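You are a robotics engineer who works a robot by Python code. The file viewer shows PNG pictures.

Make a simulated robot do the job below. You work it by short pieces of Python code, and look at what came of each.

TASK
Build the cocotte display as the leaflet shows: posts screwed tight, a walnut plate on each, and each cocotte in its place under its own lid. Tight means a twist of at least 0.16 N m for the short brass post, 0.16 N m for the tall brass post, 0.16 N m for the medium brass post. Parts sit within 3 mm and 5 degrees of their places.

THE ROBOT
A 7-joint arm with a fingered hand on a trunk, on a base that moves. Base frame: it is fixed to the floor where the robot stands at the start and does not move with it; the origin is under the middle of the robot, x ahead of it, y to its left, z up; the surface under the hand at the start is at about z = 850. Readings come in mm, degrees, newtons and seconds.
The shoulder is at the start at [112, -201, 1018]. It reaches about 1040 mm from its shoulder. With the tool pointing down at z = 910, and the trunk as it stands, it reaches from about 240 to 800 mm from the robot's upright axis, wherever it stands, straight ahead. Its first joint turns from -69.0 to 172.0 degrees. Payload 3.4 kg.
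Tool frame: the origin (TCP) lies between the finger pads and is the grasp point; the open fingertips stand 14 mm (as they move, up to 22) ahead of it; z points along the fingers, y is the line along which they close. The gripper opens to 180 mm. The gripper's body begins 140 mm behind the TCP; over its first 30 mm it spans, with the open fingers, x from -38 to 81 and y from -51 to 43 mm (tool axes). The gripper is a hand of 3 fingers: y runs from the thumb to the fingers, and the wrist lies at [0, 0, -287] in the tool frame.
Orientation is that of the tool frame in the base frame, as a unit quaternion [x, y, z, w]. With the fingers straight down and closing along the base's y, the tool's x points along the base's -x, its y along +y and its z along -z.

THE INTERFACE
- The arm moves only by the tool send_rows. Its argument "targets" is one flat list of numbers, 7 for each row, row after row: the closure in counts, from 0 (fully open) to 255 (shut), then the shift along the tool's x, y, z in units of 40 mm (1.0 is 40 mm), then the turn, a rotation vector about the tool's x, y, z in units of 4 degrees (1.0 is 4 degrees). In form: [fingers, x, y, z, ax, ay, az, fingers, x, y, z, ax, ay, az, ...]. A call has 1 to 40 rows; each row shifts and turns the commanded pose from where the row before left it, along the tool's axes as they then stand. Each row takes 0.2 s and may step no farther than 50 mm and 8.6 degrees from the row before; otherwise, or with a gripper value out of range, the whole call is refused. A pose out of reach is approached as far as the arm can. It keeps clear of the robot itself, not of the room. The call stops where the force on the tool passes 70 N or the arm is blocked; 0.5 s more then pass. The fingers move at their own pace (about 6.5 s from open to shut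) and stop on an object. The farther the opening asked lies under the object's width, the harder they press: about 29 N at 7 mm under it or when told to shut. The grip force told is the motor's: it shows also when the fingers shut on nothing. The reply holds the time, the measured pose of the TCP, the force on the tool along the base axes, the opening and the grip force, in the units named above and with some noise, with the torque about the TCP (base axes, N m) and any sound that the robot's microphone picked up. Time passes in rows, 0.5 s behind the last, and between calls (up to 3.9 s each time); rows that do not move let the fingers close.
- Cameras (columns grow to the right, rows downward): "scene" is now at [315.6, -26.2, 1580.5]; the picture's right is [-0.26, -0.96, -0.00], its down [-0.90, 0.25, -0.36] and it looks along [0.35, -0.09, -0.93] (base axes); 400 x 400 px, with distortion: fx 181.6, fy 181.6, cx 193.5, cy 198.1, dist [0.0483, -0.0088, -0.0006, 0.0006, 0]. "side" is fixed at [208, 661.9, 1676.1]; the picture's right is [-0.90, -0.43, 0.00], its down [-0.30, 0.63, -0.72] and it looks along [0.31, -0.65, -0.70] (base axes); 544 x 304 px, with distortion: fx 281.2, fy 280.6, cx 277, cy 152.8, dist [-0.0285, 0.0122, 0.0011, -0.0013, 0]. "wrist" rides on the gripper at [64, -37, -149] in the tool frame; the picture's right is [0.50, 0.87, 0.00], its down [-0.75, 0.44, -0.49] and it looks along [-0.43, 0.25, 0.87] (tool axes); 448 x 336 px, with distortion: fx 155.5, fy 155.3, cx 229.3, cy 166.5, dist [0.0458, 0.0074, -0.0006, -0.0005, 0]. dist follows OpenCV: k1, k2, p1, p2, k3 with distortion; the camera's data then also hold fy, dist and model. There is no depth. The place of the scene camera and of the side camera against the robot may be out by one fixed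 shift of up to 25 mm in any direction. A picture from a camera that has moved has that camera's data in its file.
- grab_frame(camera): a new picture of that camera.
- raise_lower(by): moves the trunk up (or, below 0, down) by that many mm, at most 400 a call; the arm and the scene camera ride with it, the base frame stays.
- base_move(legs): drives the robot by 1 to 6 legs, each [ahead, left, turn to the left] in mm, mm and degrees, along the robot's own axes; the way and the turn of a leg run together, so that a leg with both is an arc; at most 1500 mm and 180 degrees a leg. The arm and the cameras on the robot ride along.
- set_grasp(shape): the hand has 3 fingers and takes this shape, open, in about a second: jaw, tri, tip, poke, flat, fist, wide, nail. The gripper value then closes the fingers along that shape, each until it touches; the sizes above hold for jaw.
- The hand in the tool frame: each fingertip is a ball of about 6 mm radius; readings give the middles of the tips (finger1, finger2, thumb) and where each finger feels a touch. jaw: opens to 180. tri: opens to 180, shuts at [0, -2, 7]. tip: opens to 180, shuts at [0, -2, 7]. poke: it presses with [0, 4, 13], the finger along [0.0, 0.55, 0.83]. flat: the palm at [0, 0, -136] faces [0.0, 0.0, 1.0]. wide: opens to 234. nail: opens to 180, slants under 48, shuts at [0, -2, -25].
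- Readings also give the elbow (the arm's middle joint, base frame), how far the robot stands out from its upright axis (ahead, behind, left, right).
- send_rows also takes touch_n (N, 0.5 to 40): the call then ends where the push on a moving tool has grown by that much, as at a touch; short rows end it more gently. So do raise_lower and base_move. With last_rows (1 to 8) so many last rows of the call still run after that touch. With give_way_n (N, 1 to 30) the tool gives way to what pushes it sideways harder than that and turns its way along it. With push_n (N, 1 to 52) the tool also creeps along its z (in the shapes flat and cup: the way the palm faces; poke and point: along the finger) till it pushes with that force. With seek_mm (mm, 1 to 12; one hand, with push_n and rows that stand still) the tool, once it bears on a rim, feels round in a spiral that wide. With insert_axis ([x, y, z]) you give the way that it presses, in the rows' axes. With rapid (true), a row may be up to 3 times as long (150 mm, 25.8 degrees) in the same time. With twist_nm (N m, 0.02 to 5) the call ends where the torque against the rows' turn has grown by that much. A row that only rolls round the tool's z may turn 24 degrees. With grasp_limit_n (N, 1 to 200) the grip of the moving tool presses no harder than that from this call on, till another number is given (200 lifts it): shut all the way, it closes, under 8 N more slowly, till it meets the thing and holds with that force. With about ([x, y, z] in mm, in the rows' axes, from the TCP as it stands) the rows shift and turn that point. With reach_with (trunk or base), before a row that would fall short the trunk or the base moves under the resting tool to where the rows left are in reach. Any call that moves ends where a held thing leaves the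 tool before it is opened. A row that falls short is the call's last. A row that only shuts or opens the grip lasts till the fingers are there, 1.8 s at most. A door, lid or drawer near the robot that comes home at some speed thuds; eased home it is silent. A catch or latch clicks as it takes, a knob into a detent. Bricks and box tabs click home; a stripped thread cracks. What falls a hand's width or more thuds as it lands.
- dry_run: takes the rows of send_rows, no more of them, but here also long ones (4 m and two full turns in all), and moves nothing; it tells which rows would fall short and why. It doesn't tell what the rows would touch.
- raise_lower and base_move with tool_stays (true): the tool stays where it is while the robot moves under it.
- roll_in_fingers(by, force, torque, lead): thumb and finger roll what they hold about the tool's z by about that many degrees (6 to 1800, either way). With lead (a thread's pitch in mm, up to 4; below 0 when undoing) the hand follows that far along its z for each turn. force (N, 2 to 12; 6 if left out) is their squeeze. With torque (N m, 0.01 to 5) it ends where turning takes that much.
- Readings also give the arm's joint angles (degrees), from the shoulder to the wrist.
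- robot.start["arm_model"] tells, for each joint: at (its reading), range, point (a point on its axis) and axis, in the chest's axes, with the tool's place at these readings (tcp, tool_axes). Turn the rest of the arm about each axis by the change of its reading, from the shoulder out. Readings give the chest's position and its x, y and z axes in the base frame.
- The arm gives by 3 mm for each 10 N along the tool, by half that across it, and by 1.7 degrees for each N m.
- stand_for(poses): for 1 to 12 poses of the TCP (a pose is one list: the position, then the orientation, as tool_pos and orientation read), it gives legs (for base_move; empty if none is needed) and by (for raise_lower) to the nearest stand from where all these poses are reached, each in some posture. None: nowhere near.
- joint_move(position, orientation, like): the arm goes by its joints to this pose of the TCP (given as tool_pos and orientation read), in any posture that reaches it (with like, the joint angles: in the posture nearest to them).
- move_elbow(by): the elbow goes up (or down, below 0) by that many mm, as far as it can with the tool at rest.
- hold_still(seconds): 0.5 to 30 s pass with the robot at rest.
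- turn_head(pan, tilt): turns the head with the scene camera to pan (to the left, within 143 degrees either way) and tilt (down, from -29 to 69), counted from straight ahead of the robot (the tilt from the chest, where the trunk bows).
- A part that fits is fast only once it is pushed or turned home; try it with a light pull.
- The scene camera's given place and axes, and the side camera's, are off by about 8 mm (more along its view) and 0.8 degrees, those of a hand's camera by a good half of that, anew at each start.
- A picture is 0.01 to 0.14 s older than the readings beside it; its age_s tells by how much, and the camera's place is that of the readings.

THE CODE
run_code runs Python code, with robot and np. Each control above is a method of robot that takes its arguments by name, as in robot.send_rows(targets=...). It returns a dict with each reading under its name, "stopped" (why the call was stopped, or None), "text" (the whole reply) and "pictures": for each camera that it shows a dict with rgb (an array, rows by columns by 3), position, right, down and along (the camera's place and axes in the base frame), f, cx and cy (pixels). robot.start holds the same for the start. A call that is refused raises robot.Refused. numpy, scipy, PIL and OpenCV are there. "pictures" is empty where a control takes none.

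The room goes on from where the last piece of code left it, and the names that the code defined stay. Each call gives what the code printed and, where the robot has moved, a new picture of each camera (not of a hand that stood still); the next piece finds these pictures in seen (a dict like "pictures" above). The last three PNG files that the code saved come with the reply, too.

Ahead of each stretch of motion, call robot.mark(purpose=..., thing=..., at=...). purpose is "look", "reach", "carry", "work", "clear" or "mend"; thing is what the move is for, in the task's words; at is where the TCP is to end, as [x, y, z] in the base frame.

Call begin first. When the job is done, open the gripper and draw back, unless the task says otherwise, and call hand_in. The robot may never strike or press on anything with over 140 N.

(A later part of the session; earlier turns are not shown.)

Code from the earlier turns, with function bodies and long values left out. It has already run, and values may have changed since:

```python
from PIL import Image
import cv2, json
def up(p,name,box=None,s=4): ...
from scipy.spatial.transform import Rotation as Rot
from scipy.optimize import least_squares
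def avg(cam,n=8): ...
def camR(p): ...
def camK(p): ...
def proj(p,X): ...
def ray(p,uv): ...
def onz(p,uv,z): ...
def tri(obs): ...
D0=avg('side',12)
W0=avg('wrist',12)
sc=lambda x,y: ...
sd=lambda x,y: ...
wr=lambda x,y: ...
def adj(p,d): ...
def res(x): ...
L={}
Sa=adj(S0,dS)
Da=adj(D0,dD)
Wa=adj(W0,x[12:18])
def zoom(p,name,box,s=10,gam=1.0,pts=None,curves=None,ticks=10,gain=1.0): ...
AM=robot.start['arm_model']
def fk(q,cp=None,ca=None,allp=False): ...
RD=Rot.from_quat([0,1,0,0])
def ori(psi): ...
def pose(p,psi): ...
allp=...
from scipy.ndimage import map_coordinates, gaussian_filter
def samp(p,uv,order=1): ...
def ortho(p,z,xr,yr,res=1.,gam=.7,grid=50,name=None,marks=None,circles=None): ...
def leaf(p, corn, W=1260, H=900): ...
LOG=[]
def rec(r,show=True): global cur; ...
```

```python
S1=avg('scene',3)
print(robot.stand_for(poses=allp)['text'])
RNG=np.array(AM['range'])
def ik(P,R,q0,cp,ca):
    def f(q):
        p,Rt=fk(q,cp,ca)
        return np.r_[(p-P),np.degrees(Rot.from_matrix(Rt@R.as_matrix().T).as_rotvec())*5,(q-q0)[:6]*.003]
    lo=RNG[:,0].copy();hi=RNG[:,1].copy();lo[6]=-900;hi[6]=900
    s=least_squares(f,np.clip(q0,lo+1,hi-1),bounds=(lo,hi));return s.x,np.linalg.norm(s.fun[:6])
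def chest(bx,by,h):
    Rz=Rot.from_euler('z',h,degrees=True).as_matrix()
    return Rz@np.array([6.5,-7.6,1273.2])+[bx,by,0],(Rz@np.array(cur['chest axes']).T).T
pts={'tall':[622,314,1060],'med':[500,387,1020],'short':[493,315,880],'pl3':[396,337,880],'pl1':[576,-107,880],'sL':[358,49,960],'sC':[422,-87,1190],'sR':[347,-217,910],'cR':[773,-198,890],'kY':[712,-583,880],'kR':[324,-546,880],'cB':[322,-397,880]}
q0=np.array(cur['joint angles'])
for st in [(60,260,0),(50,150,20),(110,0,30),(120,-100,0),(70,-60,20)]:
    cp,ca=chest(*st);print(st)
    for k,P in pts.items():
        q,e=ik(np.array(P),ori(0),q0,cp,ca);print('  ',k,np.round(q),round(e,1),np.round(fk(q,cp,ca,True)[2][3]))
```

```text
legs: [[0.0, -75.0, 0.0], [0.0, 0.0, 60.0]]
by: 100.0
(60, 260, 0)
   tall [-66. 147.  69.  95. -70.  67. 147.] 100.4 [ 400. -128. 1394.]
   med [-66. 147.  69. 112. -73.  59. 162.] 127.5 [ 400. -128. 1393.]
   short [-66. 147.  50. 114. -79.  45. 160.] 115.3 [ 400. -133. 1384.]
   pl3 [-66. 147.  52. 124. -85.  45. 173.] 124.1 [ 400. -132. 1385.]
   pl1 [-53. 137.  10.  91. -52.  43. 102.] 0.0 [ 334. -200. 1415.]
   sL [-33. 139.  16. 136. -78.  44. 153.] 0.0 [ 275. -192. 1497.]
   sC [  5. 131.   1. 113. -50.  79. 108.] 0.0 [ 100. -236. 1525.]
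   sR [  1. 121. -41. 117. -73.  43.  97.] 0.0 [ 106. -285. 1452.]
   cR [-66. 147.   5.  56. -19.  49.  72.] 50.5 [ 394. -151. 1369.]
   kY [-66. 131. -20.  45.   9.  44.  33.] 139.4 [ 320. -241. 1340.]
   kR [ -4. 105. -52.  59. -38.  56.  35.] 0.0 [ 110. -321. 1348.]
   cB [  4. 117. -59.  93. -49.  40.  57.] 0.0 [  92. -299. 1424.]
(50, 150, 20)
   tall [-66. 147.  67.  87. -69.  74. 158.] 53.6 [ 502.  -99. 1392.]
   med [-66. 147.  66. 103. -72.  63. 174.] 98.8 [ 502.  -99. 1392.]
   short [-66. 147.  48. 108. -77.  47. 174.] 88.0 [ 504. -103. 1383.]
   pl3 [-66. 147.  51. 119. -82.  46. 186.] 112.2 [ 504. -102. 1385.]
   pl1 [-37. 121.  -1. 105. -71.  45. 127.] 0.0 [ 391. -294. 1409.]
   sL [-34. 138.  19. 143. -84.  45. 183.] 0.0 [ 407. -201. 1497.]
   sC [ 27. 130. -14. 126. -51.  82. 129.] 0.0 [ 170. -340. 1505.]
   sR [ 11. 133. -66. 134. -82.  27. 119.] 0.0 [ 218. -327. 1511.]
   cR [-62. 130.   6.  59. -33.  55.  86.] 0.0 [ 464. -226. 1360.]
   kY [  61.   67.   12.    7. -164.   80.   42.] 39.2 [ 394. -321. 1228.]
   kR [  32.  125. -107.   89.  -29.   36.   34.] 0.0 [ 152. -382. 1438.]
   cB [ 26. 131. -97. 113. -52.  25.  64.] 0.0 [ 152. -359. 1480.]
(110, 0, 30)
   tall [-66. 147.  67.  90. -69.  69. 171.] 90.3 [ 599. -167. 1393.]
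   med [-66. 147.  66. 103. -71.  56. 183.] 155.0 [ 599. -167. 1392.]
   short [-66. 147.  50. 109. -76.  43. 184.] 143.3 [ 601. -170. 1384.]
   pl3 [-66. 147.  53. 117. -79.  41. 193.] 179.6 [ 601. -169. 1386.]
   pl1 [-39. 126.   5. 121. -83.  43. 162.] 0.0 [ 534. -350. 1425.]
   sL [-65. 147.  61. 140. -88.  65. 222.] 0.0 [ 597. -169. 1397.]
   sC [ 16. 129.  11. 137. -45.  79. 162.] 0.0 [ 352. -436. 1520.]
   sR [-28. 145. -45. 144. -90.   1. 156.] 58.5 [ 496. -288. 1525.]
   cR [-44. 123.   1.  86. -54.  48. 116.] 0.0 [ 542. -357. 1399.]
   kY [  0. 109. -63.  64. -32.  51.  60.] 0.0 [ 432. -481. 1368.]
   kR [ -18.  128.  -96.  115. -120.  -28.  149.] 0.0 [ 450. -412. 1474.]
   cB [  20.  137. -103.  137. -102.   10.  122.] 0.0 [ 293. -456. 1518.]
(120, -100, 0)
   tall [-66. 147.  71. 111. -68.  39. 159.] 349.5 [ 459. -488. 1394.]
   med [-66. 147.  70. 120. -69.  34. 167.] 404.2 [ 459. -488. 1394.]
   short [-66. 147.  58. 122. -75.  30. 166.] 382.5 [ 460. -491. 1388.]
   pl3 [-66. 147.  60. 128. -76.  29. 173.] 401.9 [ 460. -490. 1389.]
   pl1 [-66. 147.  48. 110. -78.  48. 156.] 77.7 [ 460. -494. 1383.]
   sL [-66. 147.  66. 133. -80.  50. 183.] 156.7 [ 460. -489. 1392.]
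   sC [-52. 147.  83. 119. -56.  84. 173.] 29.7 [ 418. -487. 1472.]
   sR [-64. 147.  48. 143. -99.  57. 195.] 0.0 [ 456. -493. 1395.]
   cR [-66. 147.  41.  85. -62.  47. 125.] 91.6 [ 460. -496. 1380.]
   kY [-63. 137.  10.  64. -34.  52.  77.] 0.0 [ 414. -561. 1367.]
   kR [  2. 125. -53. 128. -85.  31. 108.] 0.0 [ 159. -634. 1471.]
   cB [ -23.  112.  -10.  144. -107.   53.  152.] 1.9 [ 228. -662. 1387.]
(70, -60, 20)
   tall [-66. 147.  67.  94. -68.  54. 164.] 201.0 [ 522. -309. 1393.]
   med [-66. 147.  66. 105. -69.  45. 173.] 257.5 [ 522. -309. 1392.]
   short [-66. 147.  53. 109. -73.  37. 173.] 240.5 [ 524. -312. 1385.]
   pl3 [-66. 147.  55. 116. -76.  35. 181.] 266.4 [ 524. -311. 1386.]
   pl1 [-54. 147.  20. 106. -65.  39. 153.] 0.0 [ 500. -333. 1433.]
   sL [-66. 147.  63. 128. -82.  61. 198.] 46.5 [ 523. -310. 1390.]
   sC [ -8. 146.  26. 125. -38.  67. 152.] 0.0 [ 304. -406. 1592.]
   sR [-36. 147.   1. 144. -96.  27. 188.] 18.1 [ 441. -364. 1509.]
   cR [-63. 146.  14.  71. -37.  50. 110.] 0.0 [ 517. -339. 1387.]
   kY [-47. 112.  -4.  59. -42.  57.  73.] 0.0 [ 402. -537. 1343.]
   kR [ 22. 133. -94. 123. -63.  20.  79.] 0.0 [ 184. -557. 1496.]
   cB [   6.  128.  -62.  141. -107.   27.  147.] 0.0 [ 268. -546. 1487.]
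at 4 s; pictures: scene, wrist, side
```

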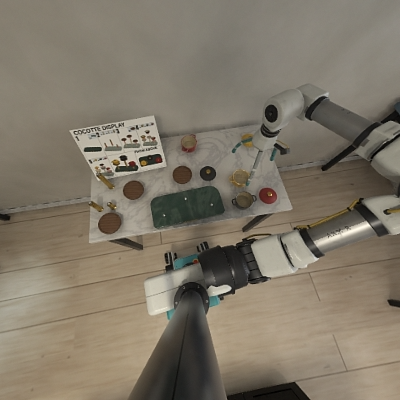

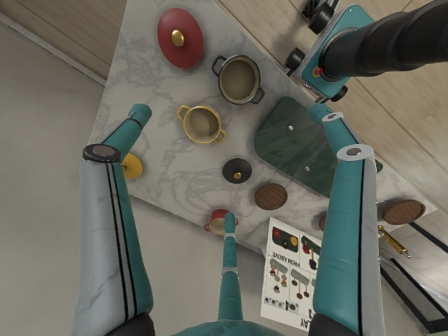

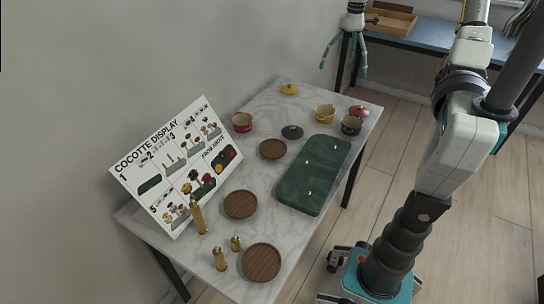

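```python
AX=np.array(AM['axis']);AX/=np.linalg.norm(AX,axis=1)[:,None];PT=np.array(AM['point']);AT=np.array(AM['at'])
def rod(a,t):
    K=np.array([[0,-a[2],a[1]],[a[2],0,-a[0]],[-a[1],a[0],0]]);return np.eye(3)+np.sin(t)*K+(1-np.cos(t))*K@K
def fkj(q):
    R=np.eye(3);t=np.zeros(3);ps=[];as_=[]
    for i in range(7):
        ps.append(R@PT[i]+t);as_.append(R@AX[i]);Ri=rod(AX[i],np.radians(q[i]-AT[i]));t=t+R@(PT[i]-Ri@PT[i]);R=R@Ri
    P=R@np.array(AM['tcp'])+t;ps=np.array(ps);as_=np.array(as_)
    return P,R@np.array(AM['tool_axes']).T,np.r_[np.cross(as_,P-ps).T,as_.T*300],ps
def ik2(P,R,q0,cp,ca,n=60):
    Pc=ca@(np.array(P)-cp);Rc=ca@R.as_matrix();q=np.array(q0,float)
    for it in range(n):
        p,Rt,J,ps=fkj(q);E=Rc@Rt.T
        e=np.r_[Pc-p,300*cv2.Rodrigues(E)[0].ravel()]
        en=np.linalg.norm(e)
        if en>80:e*=80/en
        Jp=J.T@np.linalg.inv(J@J.T+100*np.eye(6))
        g=np.exp(-(q-RNG[:,0])/15)-np.exp(-(RNG[:,1]-q)/15);g[6]=0
        q=q+np.degrees(Jp@e)+((np.eye(7)-Jp@J)@g*20 if it<n-5 else 0)
        q[:6]=np.clip(q[:6],RNG[:6,0],RNG[:6,1])
    return q,en,np.minimum(q-RNG[:,0],RNG[:,1]-q)[:6].min(),cp+ca.T@ps[3]
A=['tall','med','short','pl3','pl1','sL','sC','sR'];B=['sL','sC','sR','cR','kY','kR','cB']
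for ks,sts in [(A,[(0,280,30),(-30,280,45),(-30,220,45),(-70,220,60),(-60,330,45),(-100,150,70)]),(B,[(30,-150,30),(-20,-200,45),(-40,-250,45),(-70,-250,60),(-80,-150,60)])]:
  for st in sts:
    cp,ca=chest(*st);print(st,cp+ca.T@PT[1])
    for k in ks:
        q,e,m,el=ik2(pts[k],ori(-st[2]),q0,cp,ca);print('  ',k,np.round(q),round(e,1),round(m),np.round(el))
print(onz(S1,[[240,388],[296,382],[324,167],[389,301]],0),onz(S1,[[240,388],[296,382]],800))
```

```text
(0, 280, 30) [ 121.55  115.31 1272.56]
   tall [-48. 136.  37.  87. -60.  72. 114.] 0.0 11 [ 454.   13. 1441.]
   med [-53. 141.  45. 102. -66.  66. 138.] 0.0 6 [ 465.   57. 1439.]
   short [-59. 139.  31. 108. -77.  48. 140.] 0.0 7 [ 480.   42. 1397.]
   pl3 [-62. 143.  38. 120. -87.  50. 162.] 0.0 4 [ 486.   78. 1395.]
   pl1 [ 26. 106. -59.  92. -74.  57.  75.] 0.0 41 [ 293. -221. 1353.]
   sL [ 47. 118. -64. 141. -89.  66. 117.] 0.0 3 [ 209. -241. 1392.]
   sC [ 59. 132. -47. 113. -64.  97.  80.] 0.0 15 [ 105. -241. 1420.]
   sR [ 42. 137. -99. 114. -65.  38.  51.] 0.0 10 [ 114. -218. 1468.]
(-30, 280, 45) [ 130.03  152.38 1272.56]
   tall [-30. 119.  19.  91. -65.  75. 100.] 0.0 28 [ 454.    8. 1425.]
   med [-39. 125.  28. 108. -69.  67. 123.] 0.0 22 [ 468.   54. 1432.]
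   short [-45. 120.  15. 112. -82.  51. 125.] 0.0 21 [ 479.   35. 1388.]
   pl3 [-50. 126.  22. 125. -90.  49. 148.] 0.0 16 [ 488.   81. 1398.]
   pl1 [ 44. 119. -91.  90. -62.  49.  51.] 0.0 28 [ 303. -173. 1388.]
   sL [ 62. 138. -86. 140. -88.  64.  92.] 0.0 4 [ 167. -209. 1402.]
   sC [ 74. 144. -58. 110. -69. 105.  62.] 0.0 3 [ 106. -219. 1376.]
   sR [  31.  143. -121.  114.  -26.   22.   -0.] 0.0 4 [ 197. -140. 1516.]
(-30, 220, 45) [ 130.03   92.38 1272.56]
   tall [-39. 126.  26.  86. -61.  73. 103.] 0.0 21 [ 469.    3. 1434.]
   med [-46. 132.  35. 101. -65.  66. 125.] 0.0 15 [ 477.   55. 1437.]
   short [-53. 129.  22. 107. -76.  48. 127.] 0.0 13 [ 492.   42. 1398.]
   pl3 [-56. 135.  29. 119. -85.  48. 149.] 0.0 10 [ 494.   86. 1401.]
   pl1 [ 41. 117. -84.  96. -68.  50.  62.] 0.0 30 [ 319. -225. 1385.]
   sL [ 57. 127. -76. 143. -89.  66. 109.] 0.0 1 [ 245. -256. 1394.]
   sC [ 71. 141. -54. 115. -66. 103.  72.] 0.0 6 [ 134. -277. 1385.]
   sR [  30.  144. -115.  121.  -40.   20.   18.] 0.0 3 [ 199. -193. 1523.]
(-70, 220, 60) [ 117.61  138.14 1272.56]
   tall [ -7. 111.  -4.  87. -68.  79.  86.] 0.0 36 [ 455.    3. 1404.]
   med [-23. 114.  13. 104. -72.  72. 109.] 0.0 33 [ 468.   45. 1405.]
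   short [-19.  99.  -2. 109. -90.  65. 110.] 0.0 35 [ 472.   -9. 1314.]
   pl3 [-36. 110.   9. 122. -91.  57. 130.] 0.0 22 [ 483.   52. 1364.]
   pl1 [  47.  127. -105.   91.  -53.   43.   33.] 0.0 20 [ 320. -160. 1412.]
   sL [ 56. 147. -91. 139. -85.  55.  80.] 2.2 0 [ 197. -197. 1446.]
   sC [ 86. 147. -59. 109. -75. 115.  53.] 32.7 0 [ 166. -242. 1321.]
   sR [  31.  147. -135.  120.   -3.   17.  -33.] 0.0 0 [ 230. -129. 1528.]
(-60, 330, 45) [ 100.03  202.38 1272.56]
   tall [-24. 116.  12.  87. -65.  77.  93.] 0.0 31 [ 415.   31. 1416.]
   med [-31. 118.  21. 107. -71.  70. 116.] 0.0 29 [ 426.   56. 1419.]
   short [-36. 110.   8. 110. -84.  56. 116.] 0.0 30 [ 430.   23. 1362.]
   pl3 [-40. 115.  13. 125. -92.  54. 137.] 0.0 19 [ 440.   52. 1377.]
   pl1 [ 45. 116. -94.  79. -56.  52.  40.] 0.0 31 [ 284. -122. 1373.]
   sL [ 61. 141. -88. 132. -84.  62.  79.] 0.0 6 [ 118. -158. 1411.]
   sC [ 71. 144. -61. 100. -71. 103.  52.] 0.0 3 [  85. -165. 1390.]
   sR [  35.  140. -121.  103.  -24.   29.   -2.] 0.0 7 [ 172. -107. 1492.]
(-100, 150, 70) [  98.97  101.96 1272.56]
   tall [  2. 111. -16.  80. -67.  79.  75.] 0.0 36 [ 450.    5. 1401.]
   med [-15. 110.   3.  97. -72.  75.  98.] 0.0 37 [ 461.   42. 1392.]
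   short [  4. 100. -28. 103. -85.  63.  99.] 0.0 41 [ 467.   -5. 1324.]
   pl3 [-22. 100.  -0. 116. -92.  64. 118.] 0.0 28 [ 474.   25. 1322.]
   pl1 [  47.  131. -111.   91.  -47.   40.   24.] 0.0 16 [ 333. -165. 1424.]
   sL [ 55. 147. -91. 138. -83.  54.  77.] 7.4 0 [ 236. -211. 1452.]
   sC [ 89. 147. -58. 110. -76. 115.  51.] 63.4 0 [ 212. -266. 1304.]
   sR [  32.  147. -140.  124.    0.   14.  -42.] 23.2 0 [ 250. -147. 1526.]
(30, -150, 30) [ 151.55 -314.69 1272.56]
   sL [-66. 147.  62. 112. -78.  65. 172.] 87.2 0 [ 520. -318. 1389.]
   sC [-33. 135.  54. 115. -54.  83. 145.] 0.0 12 [ 433. -444. 1503.]
   sR [-48. 126.  26. 143. -99.  55. 170.] 0.0 1 [ 476. -476. 1406.]
   cR [-65. 141.  18.  65. -40.  54.  86.] 0.0 1 [ 522. -372. 1365.]
   kY [ 12.  89. -28.  63. -83.  74.  62.] 0.0 41 [ 371. -632. 1259.]
   kR [ 26. 134. -94. 131. -84.  22.  80.] 0.0 13 [ 210. -624. 1496.]
   cB [  32.  118.  -73.  144. -110.   50.  131.] 27.2 0 [ 268. -658. 1406.]
(-20, -200, 45) [ 140.03 -327.62 1272.56]
   sL [-61. 147.  49. 108. -73.  61. 153.] 7.3 0 [ 491. -245. 1412.]
   sC [-24. 127.  40. 112. -56.  85. 131.] 0.0 20 [ 438. -444. 1488.]
   sR [-34. 111.  12. 141. -98.  61. 152.] 0.0 3 [ 469. -502. 1374.]
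   cR [-61. 131.   6.  61. -34.  54.  68.] 0.0 5 [ 514. -362. 1365.]
   kY [ 32. 103. -73.  64. -58.  61.  43.] 0.0 44 [ 394. -614. 1327.]
   kR [  21.  137. -106.  132.  -72.    9.   59.] 0.0 10 [ 271. -597. 1517.]
   cB [  35.  124.  -82.  144. -110.   44.  123.] 18.8 0 [ 306. -639. 1430.]
(-40, -250, 45) [ 120.03 -377.62 1272.56]
   sL [-65. 147.  53.  98. -71.  64. 148.] 38.5 0 [ 476. -288. 1392.]
   sC [-33. 133.  45. 104. -56.  85. 130.] 0.0 14 [ 431. -444. 1491.]
   sR [-44. 122.  21. 134. -92.  55. 153.] 0.0 10 [ 468. -482. 1403.]
   cR [-66. 138.   6.  52. -23.  57.  65.] 21.2 0 [ 497. -359. 1356.]
   kY [ 25.  99. -60.  63. -64.  64.  50.] 0.0 48 [ 392. -649. 1311.]
   kR [ 20. 135. -92. 134. -91.  17.  89.] 0.0 10 [ 273. -644. 1506.]
   cB [  29.  115.  -67.  144. -108.   51.  131.] 3.5 0 [ 340. -670. 1397.]
(-70, -250, 60) [ 117.61 -331.86 1272.56]
   sL [-52. 136.  35. 105. -69.  59. 133.] 0.0 11 [ 462. -244. 1423.]
   sC [ -7. 121.  18. 108. -58.  88. 115.] 0.0 26 [ 428. -445. 1472.]
   sR [ 14. 107. -37. 137. -96.  62. 132.] 0.0 7 [ 444. -516. 1367.]
   cR [-55. 119.  -5.  54. -30.  57.  50.] 0.0 11 [ 496. -351. 1349.]
   kY [  47.  111. -101.   60.  -43.   57.   23.] 0.0 36 [ 399. -587. 1342.]
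   kR [  29.  142. -122.  131.  -61.    8.   37.] 0.0 5 [ 266. -591. 1517.]
   cB [  30.  131.  -88.  143. -108.   33.  112.] 0.0 1 [ 333. -583. 1472.]
(-80, -150, 60) [ 107.61 -231.86 1272.56]
   sL [-40. 123.  24. 119. -77.  60. 134.] 0.0 24 [ 465. -246. 1417.]
   sC [ 25. 120. -12. 116. -59.  91. 106.] 0.0 24 [ 375. -441. 1457.]
   sR [ 42. 123. -75. 140. -96.  53. 113.] 0.0 4 [ 347. -500. 1415.]
   cR [ 31.  82. -33.  49. -93.  83.  54.] 0.0 32 [ 464. -371. 1224.]
   kY [  62.  107. -122.   40.  -34.   64.    6.] 0.0 25 [ 390. -493. 1300.]
   kR [  37.  146. -135.  121.  -27.   12.   -9.] 0.0 1 [ 211. -520. 1508.]
   cB [  18.  137. -107.  134.  -77.    5.   64.] 0.0 10 [ 311. -446. 1521.]
[[ -828.37  -139.48    -0.  ]
 [ -901.24  -561.69    -0.  ]
 [  719.99 -1736.36     0.  ]
 [ -609.47 -1572.88     0.  ]] [[-445.02  -91.3   800.  ]
 [-486.4  -331.03  800.  ]]
at 4 s; pictures: none, as the robot has not moved
```

```python
q1=np.array([70,40,-60,100,-90,80,90.])
pts['sC1']=[422,-87,1090];pts['sL']=[358,49,980]
A=['tall','med','short','pl3','pl1','sL','sC1','sR']
for ks,sts in [(A,[(60,260,0),(30,230,15),(0,200,30),(-30,200,40)]),(B,[(110,-80,0),(70,-100,15),(30,-120,30),(-20,-150,45)]),(list(pts),[(40,30,30),(0,0,45)])]:
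  for st in sts:
    cp,ca=chest(*st);print(st,cp+ca.T@PT[1])
    for k in ks:
        q,e,m,el=ik2(pts[k],ori(-st[2]),q1,cp,ca);print('  ',k,np.round(q),round(e,1),round(m),np.round(el))
```

```text
(60, 260, 0) [  82.91   56.6  1272.56]
   tall [ 107.   13. -104.   72.  -72.   85.  146.] 0.0 30 [ 453.    0. 1369.]
   med [ 105.    8. -102.   88.  -76.   80.  168.] 0.0 31 [ 459.   36. 1359.]
   short [  88.   18. -102.   96.  -94.   77.  169.] 0.0 38 [ 458.  -31. 1248.]
   pl3 [  89.   13. -104.  108.  -97.   77.  186.] 0.0 36 [ 464.   -3. 1251.]
   pl1 [ 78.  65. -87.  88. -95.  80. 114.] 0.0 35 [ 269. -279. 1229.]
   sL [ 95.  69. -96. 136. -90.  88. 157.] 0.0 8 [ 251. -291. 1282.]
   sC1 [106.  82. -89. 118. -81. 103. 126.] 0.0 12 [ 165. -320. 1295.]
   sR [ 46. 106. -66. 117. -89.  67. 103.] 0.0 27 [  36. -321. 1338.]
(30, 230, 15) [ 104.78   39.46 1272.56]
   tall [ 107.   27. -106.   75.  -74.   86.  135.] 0.0 29 [ 477.  -12. 1363.]
   med [ 105.   20. -104.   89.  -77.   81.  156.] 0.0 34 [ 483.   33. 1353.]
   short [  88.   30. -101.   97.  -95.   78.  158.] 0.0 37 [ 483.  -33. 1246.]
   pl3 [  89.   25. -103.  109.  -97.   77.  175.] 0.0 35 [ 489.    3. 1250.]
   pl1 [ 63.  81. -73.  94. -95.  79. 103.] 0.0 36 [ 284. -301. 1237.]
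   sL [ 81.  81. -80. 140. -91.  91. 148.] 0.0 4 [ 287. -301. 1262.]
   sC1 [ 35. 111. -29. 123. -72.  86. 111.] 0.0 21 [ 156. -325. 1391.]
   sR [ 50. 122. -81. 121. -85.  56.  90.] 0.0 23 [  69. -326. 1392.]
(0, 200, 30) [ 121.55   35.31 1272.56]
   tall [ 108.   42. -106.   78.  -77.   88.  124.] 0.0 27 [ 496.  -20. 1352.]
   med [ 105.   35. -104.   91.  -79.   83.  145.] 0.0 32 [ 501.   32. 1342.]
   short [ 86.  45. -98. 100. -96.  79. 146.] 0.0 36 [ 500.  -34. 1240.]
   pl3 [  87.   39. -102.  110.  -98.   78.  163.] 0.0 34 [ 506.    6. 1245.]
   pl1 [ 45.  98. -66.  97. -87.  68.  90.] 0.0 47 [ 308. -302. 1299.]
   sL [ 53.  98. -56. 142. -90.  84. 136.] 0.0 2 [ 307. -302. 1302.]
   sC1 [ 58. 123. -54. 125. -71.  86.  97.] 0.0 19 [ 160. -330. 1393.]
   sR [ 45. 136. -93. 124. -79.  43.  73.] 0.0 11 [ 116. -305. 1455.]
(-30, 200, 40) [ 118.3    58.91 1272.56]
   tall [ 108.   55. -105.   79.  -80.   91.  113.] 0.0 24 [ 491.  -18. 1337.]
   med [ 104.   48. -104.   94.  -81.   86.  134.] 0.0 29 [ 499.   31. 1329.]
   short [ 82.  59. -93. 102. -97.  80. 134.] 0.0 35 [ 491.  -36. 1233.]
   pl3 [ 84.  53. -98. 113. -99.  80. 151.] 0.0 31 [ 499.    2. 1237.]
   pl1 [ 44. 109. -76.  95. -77.  58.  75.] 0.0 38 [ 313. -266. 1349.]
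   sL [ 54. 115. -63. 142. -87.  73. 120.] 0.0 2 [ 272. -282. 1368.]
   sC1 [ 70. 133. -65. 123. -73.  89.  84.] 0.0 14 [ 146. -313. 1371.]
   sR [  33.  141. -103.  122.  -60.   27.   46.] 0.0 6 [ 170. -244. 1507.]
(110, -80, 0) [ 132.91 -283.4  1272.56]
   sL [ 103.    2. -100.  114.  -83.   76.  200.] 0.0 25 [ 511. -263. 1349.]
   sC [128.  29. -98. 115. -56.  87. 173.] 0.0 28 [ 416. -445. 1480.]
   sR [  90.   51. -104.  143. -103.   82.  182.] 0.0 1 [ 396. -565. 1257.]
   cR [ 86.  24. -96.  56. -89.  80. 122.] 0.0 35 [ 495. -414. 1236.]
   kY [ 79.  58. -86.  54. -91.  81.  86.] 0.0 34 [ 360. -592. 1225.]
   kR [ 44. 114. -76. 125. -92.  55. 104.] 0.0 19 [  51. -647. 1373.]
   cB [  44.   97.  -68.  142. -107.   71.  138.] 0.0 2 [ 129. -669. 1294.]
(70, -100, 15) [ 144.78 -290.54 1272.56]
   sL [ 103.   14. -102.  114.  -83.   77.  188.] 0.0 30 [ 523. -258. 1344.]
   sC [ 129.   40. -101.  116.  -59.   90.  163.] 0.0 25 [ 447. -443. 1459.]
   sR [  83.   65.  -98.  144. -104.   84.  170.] 1.8 0 [ 415. -565. 1241.]
   cR [ 85.  40. -94.  60. -90.  81. 110.] 0.0 34 [ 505. -426. 1235.]
   kY [ 68.  74. -76.  58. -91.  80.  73.] 0.0 35 [ 361. -607. 1228.]
   kR [ 41. 127. -87. 127. -88.  42.  90.] 0.0 17 [ 103. -640. 1431.]
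   cB [  41.  110.  -73.  144. -107.   59.  131.] 0.0 0 [ 184. -665. 1358.]
(30, -120, 30) [ 151.55 -284.69 1272.56]
   sL [ 102.   30. -103.  116.  -85.   79.  174.] 0.0 28 [ 532. -256. 1333.]
   sC [ 131.   54. -104.  117.  -62.   96.  152.] 0.0 19 [ 471. -438. 1427.]
   sR [  66.   81.  -80.  144. -105.   85.  155.] 13.0 0 [ 414. -565. 1237.]
   cR [ 81.  56. -89.  62. -91.  81.  96.] 0.0 34 [ 507. -430. 1233.]
   kY [ 47.  90. -65.  59. -80.  73.  58.] 0.0 42 [ 369. -604. 1263.]
   kR [ 27. 136. -99. 127. -74.  20.  66.] 0.0 11 [ 198. -595. 1498.]
   cB [  39.  123.  -82.  144. -108.   47.  121.] 1.6 0 [ 229. -634. 1418.]
(-20, -150, 45) [ 140.03 -277.62 1272.56]
   sL [ 101.   47. -103.  116.  -86.   82.  157.] 0.0 28 [ 524. -264. 1313.]
   sC [ 133.   68. -107.  116.  -66.  104.  138.] 0.0 11 [ 479. -427. 1382.]
   sR [  47.   97.  -65.  144. -102.   75.  139.] 0.3 0 [ 408. -554. 1297.]
   cR [ 74.  70. -80.  59. -92.  82.  78.] 0.0 33 [ 497. -418. 1230.]
   kY [ 42. 103. -84.  57. -55.  62.  36.] 0.0 44 [ 387. -571. 1316.]
   kR [  29.  140. -117.  127.  -56.   12.   34.] 0.0 7 [ 227. -569. 1511.]
   cB [  30.  131.  -88.  142. -107.   32.  111.] 0.0 2 [ 282. -575. 1474.]
(40, 30, 30) [ 161.55 -134.69 1272.56]
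   tall [ 105.   18. -105.   59.  -73.   88.  128.] 0.0 27 [ 525.  -30. 1352.]
   med [ 102.    9. -103.   66.  -76.   84.  145.] 0.0 31 [ 505.   31. 1336.]
   short [  87.   19. -100.   80.  -92.   78.  151.] 0.0 37 [ 532.  -32. 1241.]
   pl3 [  88.   12. -101.   87.  -93.   78.  165.] 0.0 35 [ 518.   11. 1244.]
   pl1 [ 62.  81. -74. 109. -98.  79. 118.] 0.0 35 [ 419. -420. 1237.]
   sL [ 101.   54. -102.  137.  -89.   83.  172.] 0.0 7 [ 524. -264. 1309.]
   sC [132.  79. -97. 127. -63. 111. 143.] 0.0 4 [ 418. -416. 1338.]
   sR [  45.  120.  -77.  144. -101.   57.  122.] 20.3 0 [ 239. -491. 1399.]
   cR [ 73.  72. -80.  66. -92.  81.  84.] 0.0 34 [ 465. -370. 1231.]
   kY [ 48.  87. -72.  30. -69.  76.  30.] 0.0 28 [ 392. -443. 1243.]
   kR [  36.  137. -116.  108.  -40.   25.   17.] 0.0 10 [ 165. -462. 1478.]
   cB [  25.  136. -101.  128.  -73.   17.   64.] 0.0 11 [ 211. -440. 1504.]
   sC1 [ 99.  85. -78. 135. -75. 103. 142.] 0.0 9 [ 407. -432. 1288.]
(0, 0, 45) [ 160.03 -127.62 1272.56]
   tall [ 105.   34. -106.   60.  -76.   89.  114.] 0.0 26 [ 527.  -30. 1344.]
   med [ 102.   25. -104.   67.  -78.   85.  131.] 0.0 30 [ 507.   31. 1330.]
   short [ 86.  35. -98.  81. -92.  79. 136.] 0.0 36 [ 533.  -32. 1239.]
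   pl3 [  87.   28. -100.   88.  -93.   78.  150.] 0.0 37 [ 519.   11. 1243.]
   pl1 [ 46.  98. -66. 109. -92.  69. 103.] 0.0 35 [ 428. -405. 1297.]
   sL [ 94.  71. -94. 138. -91.  88. 156.] 0.0 6 [ 519. -269. 1277.]
   sC [ 40. 120. -17. 128. -57.  94. 115.] 0.0 16 [ 336. -432. 1433.]
   sR [  40.  133.  -85.  144. -100.   44.  108.] 13.6 0 [ 270. -448. 1458.]
   cR [ 54.  87. -66.  65. -87.  78.  68.] 0.0 37 [ 465. -363. 1251.]
   kY [  31.   99. -104.   34.  -18.   65.    5.] 0.0 32 [ 418. -414. 1292.]
   kR [  37.  142. -133.  111.  -14.   19.  -20.] 0.0 5 [ 209. -441. 1493.]
   cB [  30.  142. -120.  128.  -56.   10.   32.] 0.0 5 [ 237. -419. 1514.]
   sC1 [ 45. 115. -35. 135. -70.  85. 118.] 0.0 9 [ 355. -437. 1396.]
at 4 s; pictures: none, as the robot has not moved
```

```python
robot.mark(purpose='reach',thing='medium brass post',at=[500,387,935])
r=rec(robot.base_move(legs=[[35,225,0]]))
```

```text
clock: 6.9
tool_pos: [428.8, -157.3, 1164.7]
orientation: [0.001, 1.0, 0.001, -0.001]
force: [0.7, -0.2, -0.2]
ft_torque: [0.0, 0.03, 0.01]
finger_gap: 180.0
grasp_force: 0.0
shape: jaw
fingertips: [[83.8, 48.4, 7.1], [-83.3, 48.4, 7.0], [-0.2, -95.8, 6.6]]
joint angles: [0.6, 129.6, -1.3, 108.5, -52.5, 76.8, 103.9]
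elbow: [96.3, -274.0, 1517.5]
trunk travel left (down, up): [-380.0, 162.0]
robot x, y, heading: [37.7, 224.3, 0.2]
stands out: [486.0, 277.0, 255.0, 586.0]
chest position: [43.6, 217.9, 1273.5]
chest axes: [[0.9997, 0.0, -0.0235], [0.0001, 1.0, 0.0053], [0.0235, -0.0053, 0.9997]]
head pan, tilt: [-15.3, 68.8]
at 7 s; pictures: scene, wrist, side
```

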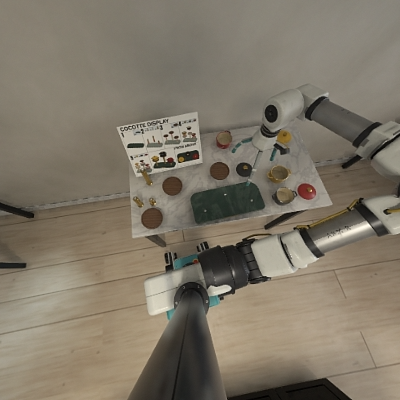

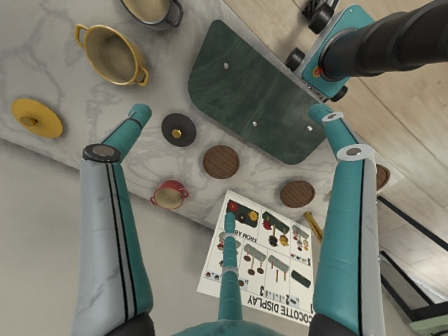

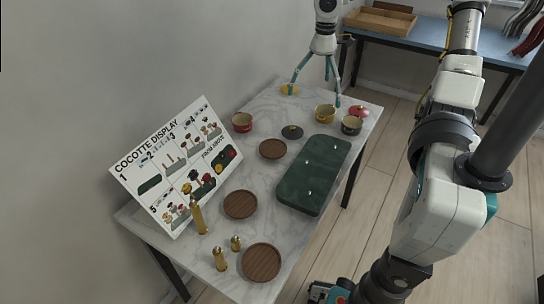

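```python
WV={'0':W0}
def snap(name,n=10):
    p=avg('wrist',n);p['cur']=dict(cur);WV[name]=p;return p
W0['cur']={k:v for k,v in robot.start.items() if k not in('pictures','arm_model')}
snap('1')
def here(): return np.array(cur['tool_pos'],float),Rot.from_quat(cur['orientation'])
def psi_of(R,near=0):
    M=(RD.inv()*R).as_matrix();a=np.degrees(np.arctan2(M[1,0]-M[0,1],M[0,0]+M[1,1]));return a+360*np.round((near-a)/360)
PSI=0.
def cnt(gap): return float(np.clip(255*(1-gap/180),0,255))
GRIP=0.
def torows(Ps,Rs,gs,P0,R0):
    rows=[]
    for P,R,g in zip(Ps,Rs,gs):
        rows.append([g,*(R0.inv().apply(P-P0)/40),*(np.degrees((R0.inv()*R).as_rotvec())/4)]);P0,R0=P,R
    return rows
def blend(W,rad):
    W=[np.array(w,float) for w in W];out=[W[0]]
    for i in range(1,len(W)-1):
        a=W[i-1]-W[i];b=W[i+1]-W[i];la=np.linalg.norm(a);lb=np.linalg.norm(b)
        ra=min(rad,la*.5);rb=min(rad,lb*.5)
        for t in np.linspace(0,1,12): out.append(W[i]+a/la*ra*(1-t)**2+b/lb*rb*t**2)
    out.append(W[-1]);return np.array(out)
def plan(way,psi=None,g=None,v=40,w=8.0,rad=50,turn=(0,1),tilt=None,nmin=2,start=None):
    P0,R0=start or here();ps0=psi_of(R0,PSI);psi=ps0 if psi is None else psi;g=GRIP if g is None else g
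    if np.ndim(way)==1: way=[way]
    pl=blend([P0]+list(way),rad);s=np.r_[0,np.cumsum(np.linalg.norm(np.diff(pl,axis=0),axis=1)+1e-9)]
    t0=(R0*ori(ps0).inv()).as_rotvec();t1=np.radians(tilt) if tilt is not None else np.zeros(3)
    for n in range(nmin,200):
        k=np.arange(n)+.5;sp=np.minimum(1,np.minimum(k,n-k)/2.5);u=np.cumsum(sp)/sp.sum()
        Ps=np.array([np.interp(u*s[-1],s,pl[:,i]) for i in range(3)]).T
        ut=np.clip((u-turn[0])/(turn[1]-turn[0]),0,1)
        if np.diff(np.r_[0,u]).max()*s[-1]<=v and np.diff(np.r_[0,ut]).max()*abs(psi-ps0)<=w: break
    Rs=[Rot.from_rotvec(t0+(t1-t0)*a)*ori(ps0+(psi-ps0)*a) for a in ut]
    return torows(Ps,Rs,[g]*n,P0,R0),psi,g
flat=lambda rows:[float(v) for r in rows for v in r]
def brief(r):
    print('t',r['clock'],'stop:',r['stopped'],'pos',r['tool_pos'],'psi %.1f'%psi_of(Rot.from_quat(r['orientation']),PSI),'zax',np.round(np.degrees(Rot.from_quat(r['orientation']).apply([0,0,1])[:2]),2),'F',r['force'],'T',r['ft_torque'],'gap',r['finger_gap'],'gf',r['grasp_force'],'q',r['joint angles'])
    std={'stopped','text','clock','tool_pos','orientation','force','ft_torque','finger_gap','grasp_force','shape','joint angles','elbow','trunk travel left (down, up)','robot x, y, heading','stands out','chest position','chest axes','head pan, tilt','pictures'}
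    print('   ',{k:v for k,v in r.items() if k not in std})
def send(rows,**kw):
    global PSI,GRIP
    for i in range(0,len(rows),40):
        ch=rows[i:i+40];q7=cur['joint angles'][6]
        r=rec(robot.send_rows(targets=flat(ch),**kw),False)
        d=sum(x[6] for x in ch)*4 if not r['stopped'] else r['joint angles'][6]-q7
        PSI=psi_of(here()[1],PSI+d);GRIP=ch[-1][0];brief(r)
        if r['stopped']: break
    return r
def go(way,psi=None,g=None,kw={},**k):
    rows,_,_=plan(way,psi,g,**k);return send(rows,**kw)
def dry(way,psi=None,g=None,**k):
    rows,_,_=plan(way,psi,g,**k);print(len(rows),robot.dry_run(targets=flat(rows[:40]))['text'])
dry([[500,387,1040]],-150,cnt(70))
dry([[500,387,1040],[500,387,930]],-150,cnt(70))
zoom(WV['1'],'a.png',(0,0,448,336),3.5,.8,pts=proj(WV['1'],list(L.values())),ticks=20);
```

```text
22 would fall short: row 14, 15, 16, 17, 18, 19, 20, 21, 22 (row 14: joint 1, 2 at its end (1 is at the shoulder); short by 16.0 mm and 4.0 degrees; another posture of the arm reaches the last pose; with reach_with the robot looks for a place from which the rows are in reach)
fingertips at the last pose, as now bent (base frame): [[546.0, 304.0, 1033.0], [402.0, 387.0, 1033.0], [546.0, 471.0, 1033.0]]
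22 would fall short: row 12, 13, 14, 15, 16, 17, 18, 19, 21 (row 12: joint 1, 2 at its end (1 is at the shoulder); short by 13.0 mm and 3.0 degrees; another posture of the arm reaches the last pose; with reach_with the robot looks for a place from which the rows are in reach)
fingertips at the last pose, as now bent (base frame): [[546.0, 304.0, 923.0], [402.0, 387.0, 923.0], [546.0, 471.0, 923.0]]
at 7 s; pictures: scene, wrist, side, a.png
```

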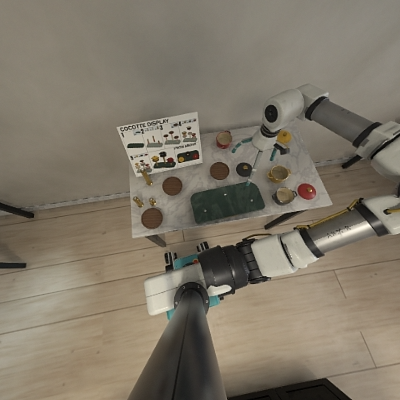

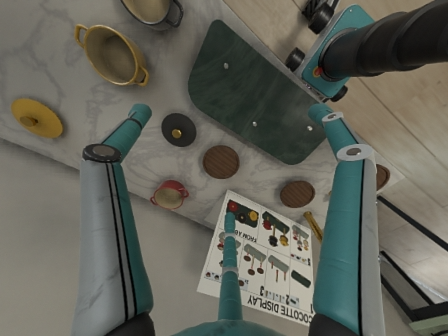

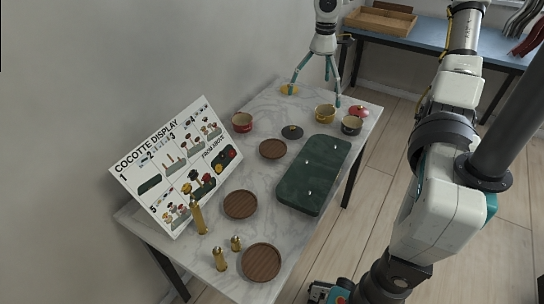

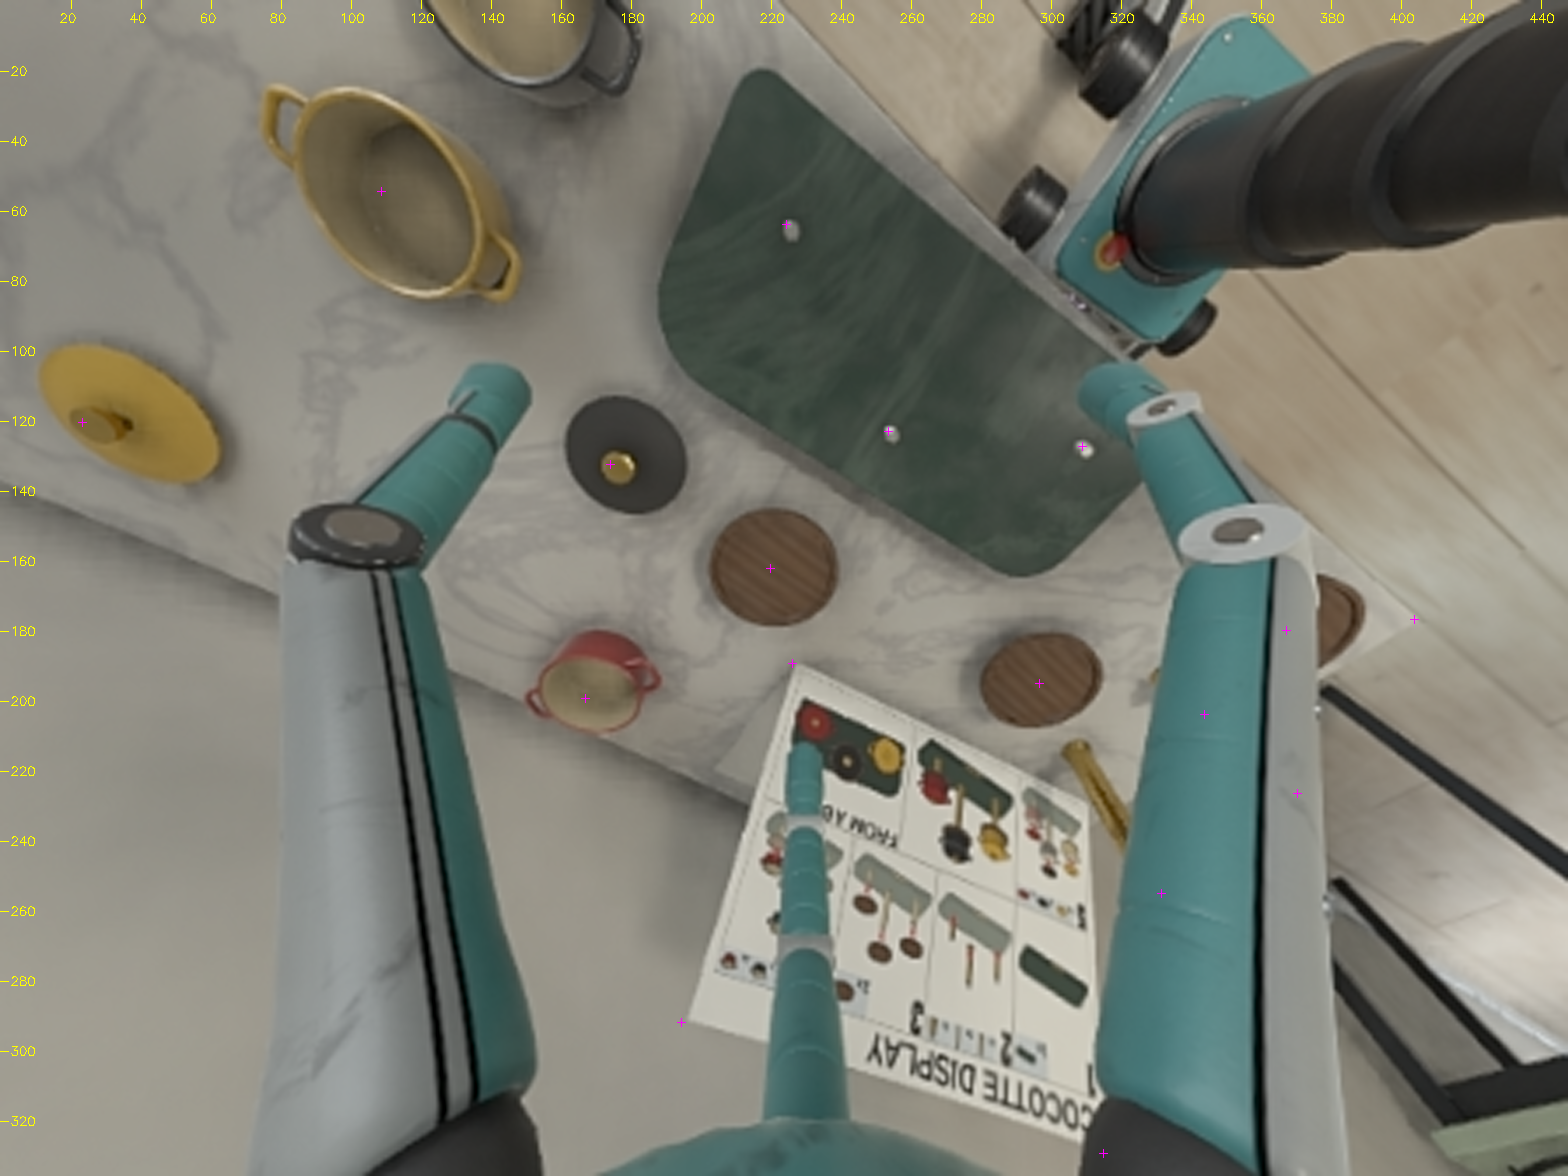

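```python
def chestnow(): return np.array(cur['chest position']),np.array(cur['chest axes'])
cp,ca=chestnow()
qt,e,m,el=ik2([495,380,1075],ori(-150),[105,8,-102,88,-76,80,15],cp,ca);print(qt,e,m,el)
qa=np.array(cur['joint angles'])
for t in np.linspace(0,1,11):
    P,R,ps=fk(qa+(qt-qa)*t,cp,ca,True);print(np.round(P),R[:,2],np.round(ps[3]))
```

```text
[ 110.9     3.2  -102.94   79.84  -68.37   82.55   12.87] 2.0277251430499028e-12 26.20396604190525 [ 425.79   31.18 1396.55]
[ 425. -154. 1168.] [ 0. -0. -1.] [  94. -275. 1517.]
[ 428. -179. 1147.] [ 0.08  0.19 -0.98] [  60. -324. 1444.]
[ 442. -172. 1114.] [ 0.12  0.37 -0.92] [  57. -354. 1362.]
[ 468. -130. 1081.] [ 0.12  0.53 -0.84] [  85. -363. 1283.]
[ 499.  -58. 1061.] [ 0.07  0.65 -0.75] [ 142. -352. 1221.]
[ 525.   34. 1057.] [-0.02  0.71 -0.7 ] [ 215. -321. 1186.]
[ 535.  133. 1066.] [-0.14  0.7  -0.7 ] [ 294. -272. 1183.]
[ 529.  227. 1077.] [-0.23  0.61 -0.76] [ 364. -208. 1211.]
[ 512.  303. 1083.] [-0.25  0.45 -0.86] [ 413. -134. 1263.]
[ 496.  355. 1080.] [-0.17  0.24 -0.96] [ 435.  -53. 1329.]
[ 495.  380. 1075.] [ 0. -0. -1.] [ 426.   31. 1397.]
at 7 s; pictures: none, as the robot has not moved
```

```python
qt,e,m,el=ik2([455,110,1130],ori(-80),[105,30,-102,100,-76,80,60],cp,ca);print(qt,e,m,el)
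for t in np.linspace(0,1,9):
    P,R,ps=fk(qa+(qt-qa)*t,cp,ca,True);print(np.round(P),R[:,2],np.round(ps[3]),np.round((P+np.array(cur['fingertips'])@R.T)[:,2].min()))
robot.mark(purpose='reach',thing='medium brass post',at=[500,387,935])
r=rec(robot.joint_move(position=[455,110,1130],orientation=[float(v) for v in ori(-80).as_quat()],like=[float(v) for v in qt]))
PSI=psi_of(here()[1],-80)
snap('2')
dry([[500,387,1020]],-150,cnt(70))
```

```text
[ 121.13   43.74 -105.62  109.59  -68.1    88.44   72.5 ] 3.4954080877721605e-13 26.555744670348602 [ 323.33 -222.16 1414.93]
[ 425. -154. 1168.] [ 0. -0. -1.] [  94. -275. 1517.] 1160.0
[ 407. -178. 1153.] [ 0.06  0.16 -0.99] [  45. -319. 1454.] 1131.0
[ 405. -164. 1125.] [ 0.1   0.32 -0.94] [  32. -348. 1379.] 1089.0
[ 417. -119. 1103.] [ 0.08  0.46 -0.89] [  56. -362. 1311.] 1056.0
[ 434.  -54. 1095.] [ 0.03  0.53 -0.85] [ 111. -361. 1265.] 1044.0
[ 445.   15. 1099.] [-0.05  0.53 -0.85] [ 181. -344. 1253.] 1051.0
[ 448.   73. 1108.] [-0.1   0.44 -0.89] [ 250. -314. 1278.] 1071.0
[ 448.  107. 1117.] [-0.09  0.25 -0.96] [ 301. -273. 1336.] 1094.0
[ 455.  110. 1130.] [-0. -0. -1.] [ 323. -222. 1415.] 1123.0
clock: 12.7
tool_pos: [455.1, 110.5, 1130.1]
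orientation: [-0.644, 0.765, 0.001, -0.001]
force: [0.3, 0.6, 0.9]
ft_torque: [0.0, 0.03, -0.02]
finger_gap: 180.0
grasp_force: 0.2
shape: jaw
fingertips: [[83.8, 48.4, 7.1], [-83.3, 48.4, 7.0], [-0.2, -95.8, 6.6]]
joint angles: [119.0, 43.6, -102.3, 110.1, -69.1, 90.3, 74.1]
elbow: [329.2, -219.2, 1408.7]
trunk travel left (down, up): [-380.0, 162.0]
robot x, y, heading: [37.8, 224.1, 0.2]
stands out: [528.0, 275.0, 255.0, 524.0]
chest position: [44.7, 217.7, 1273.6]
chest axes: [[0.9997, 0.0, -0.0246], [0.0001, 1.0, 0.0039], [0.0246, -0.0039, 0.9997]]
head pan, tilt: [-15.3, 68.8]

12 every row is in reach
fingertips at the last pose, as now bent (base frame): [[549.0, 303.0, 1013.0], [405.0, 387.0, 1012.0], [550.0, 469.0, 1013.0]]
at 13 s; pictures: scene, wrist, side
```

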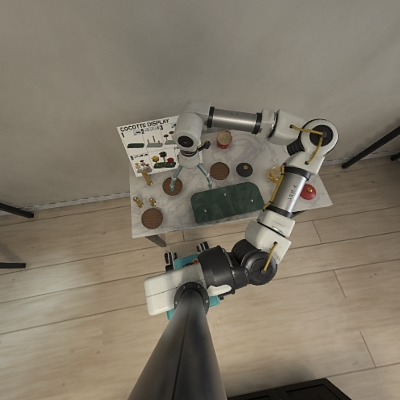

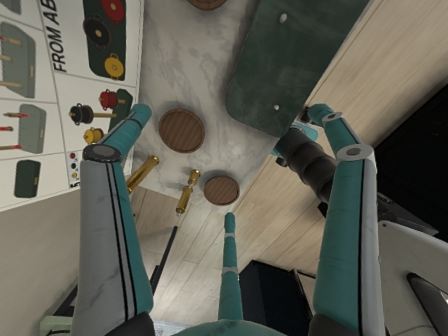

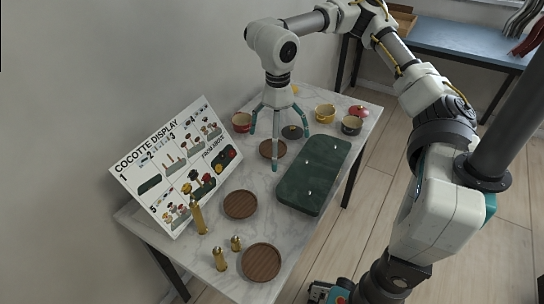

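```python
robot.mark(purpose='reach',thing='medium brass post',at=[500,387,935])
r=go([[490,370,1060],[500,387,1005]],-150,cnt(70),v=30)
snap('3')
zoom(WV['2'],'a.png',(0,0,448,336),3.5,.8,pts=proj(WV['2'],list(L.values())),ticks=20);
zoom(WV['3'],'b.png',(0,0,448,336),3.5,.8,pts=proj(WV['3'],list(L.values())),ticks=20);
```

```text
t 16.0 stop: None pos [501.4, 386.6, 1003.9] psi -150.0 zax [ 0.05 -0.25] F [0.3, -0.7, -0.7] T [0.01, 0.0, 0.03] gap 69.1 gf 0.0 q [101.8, 2.2, -100.8, 79.7, -78.1, 82.0, 15.7]
    {'fingertips': [[34.5, 19.4, 7.8], [-34.6, 19.2, 7.7], [0.1, -41.2, 7.2]], "joints allow a turn about the tool's z of": [160.0, -180.0]}
Traceback (most recent call last):
  File "code16", line 5, in <module>
    zoom(WV['2'],'a.png',(0,0,448,336),3.5,.8,pts=proj(WV['2'],list(L.values())),ticks=20);
    ~~~~^^^^^^^^^^^^^^^^^^^^^^^^^^^^^^^^^^^^^^^^^^^^^^^^^^^^^^^^^^^^^^^^^^^^^^^^^^^^^^^^^^
  File "code4", line 22, in zoom
    for q in T(np.array(pts)): cv2.drawMarker(a,(int(round(q[0])),int(round(q[1]))),(255,0,255),cv2.MARKER_CROSS,8,1)
                               ~~~~~~~~~~~~~~^^^^^^^^^^^^^^^^^^^^^^^^^^^^^^^^^^^^^^^^^^^^^^^^^^^^^^^^^^^^^^^^^^^^^^^^
cv2.error: OpenCV(4.12.0) :-1: error: (-5:Bad argument) in function 'drawMarker'
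> Overload resolution failed:
>  - Can't parse 'position'. Sequence item with index 1 has a wrong type
>  - Can't parse 'position'. Sequence item with index 1 has a wrong type
at 16 s; pictures: scene, wrist, side
```

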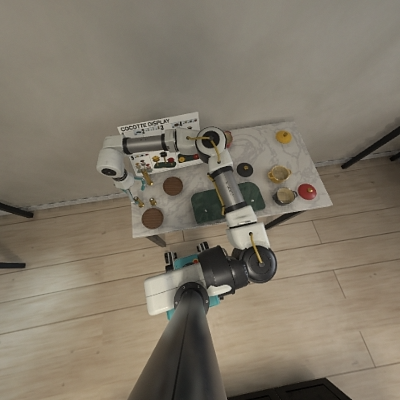

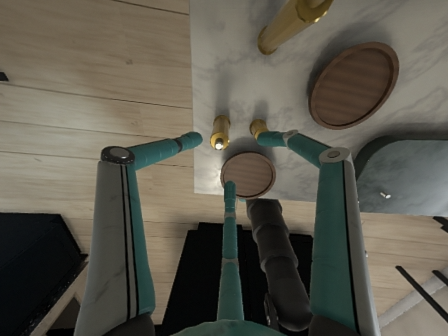

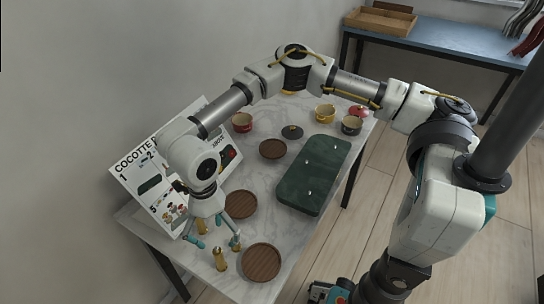

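```python
_proj=proj
def proj(p,X): return np.clip(np.nan_to_num(_proj(p,X)),-3000,3000)
D3=avg('side',3);D3['cur']=dict(cur)
def tips(c): return np.array(c['tool_pos'])+Rot.from_quat(c['orientation']).apply(c['fingertips'])
zoom(WV['2'],'a.png',(0,0,448,336),3.5,.8,pts=proj(WV['2'],list(L.values())+list(tips(WV['2']['cur']))),ticks=20);
zoom(WV['3'],'b.png',(150,0,448,230),5,.8,pts=proj(WV['3'],list(L.values())+list(tips(cur))),ticks=20);
zoom(D3,'c.png',(170,200,260,280),10,.8,pts=proj(Da,list(L.values())+list(tips(cur))));
```

```text
at 16 s; pictures: a.png, b.png, c.png
```

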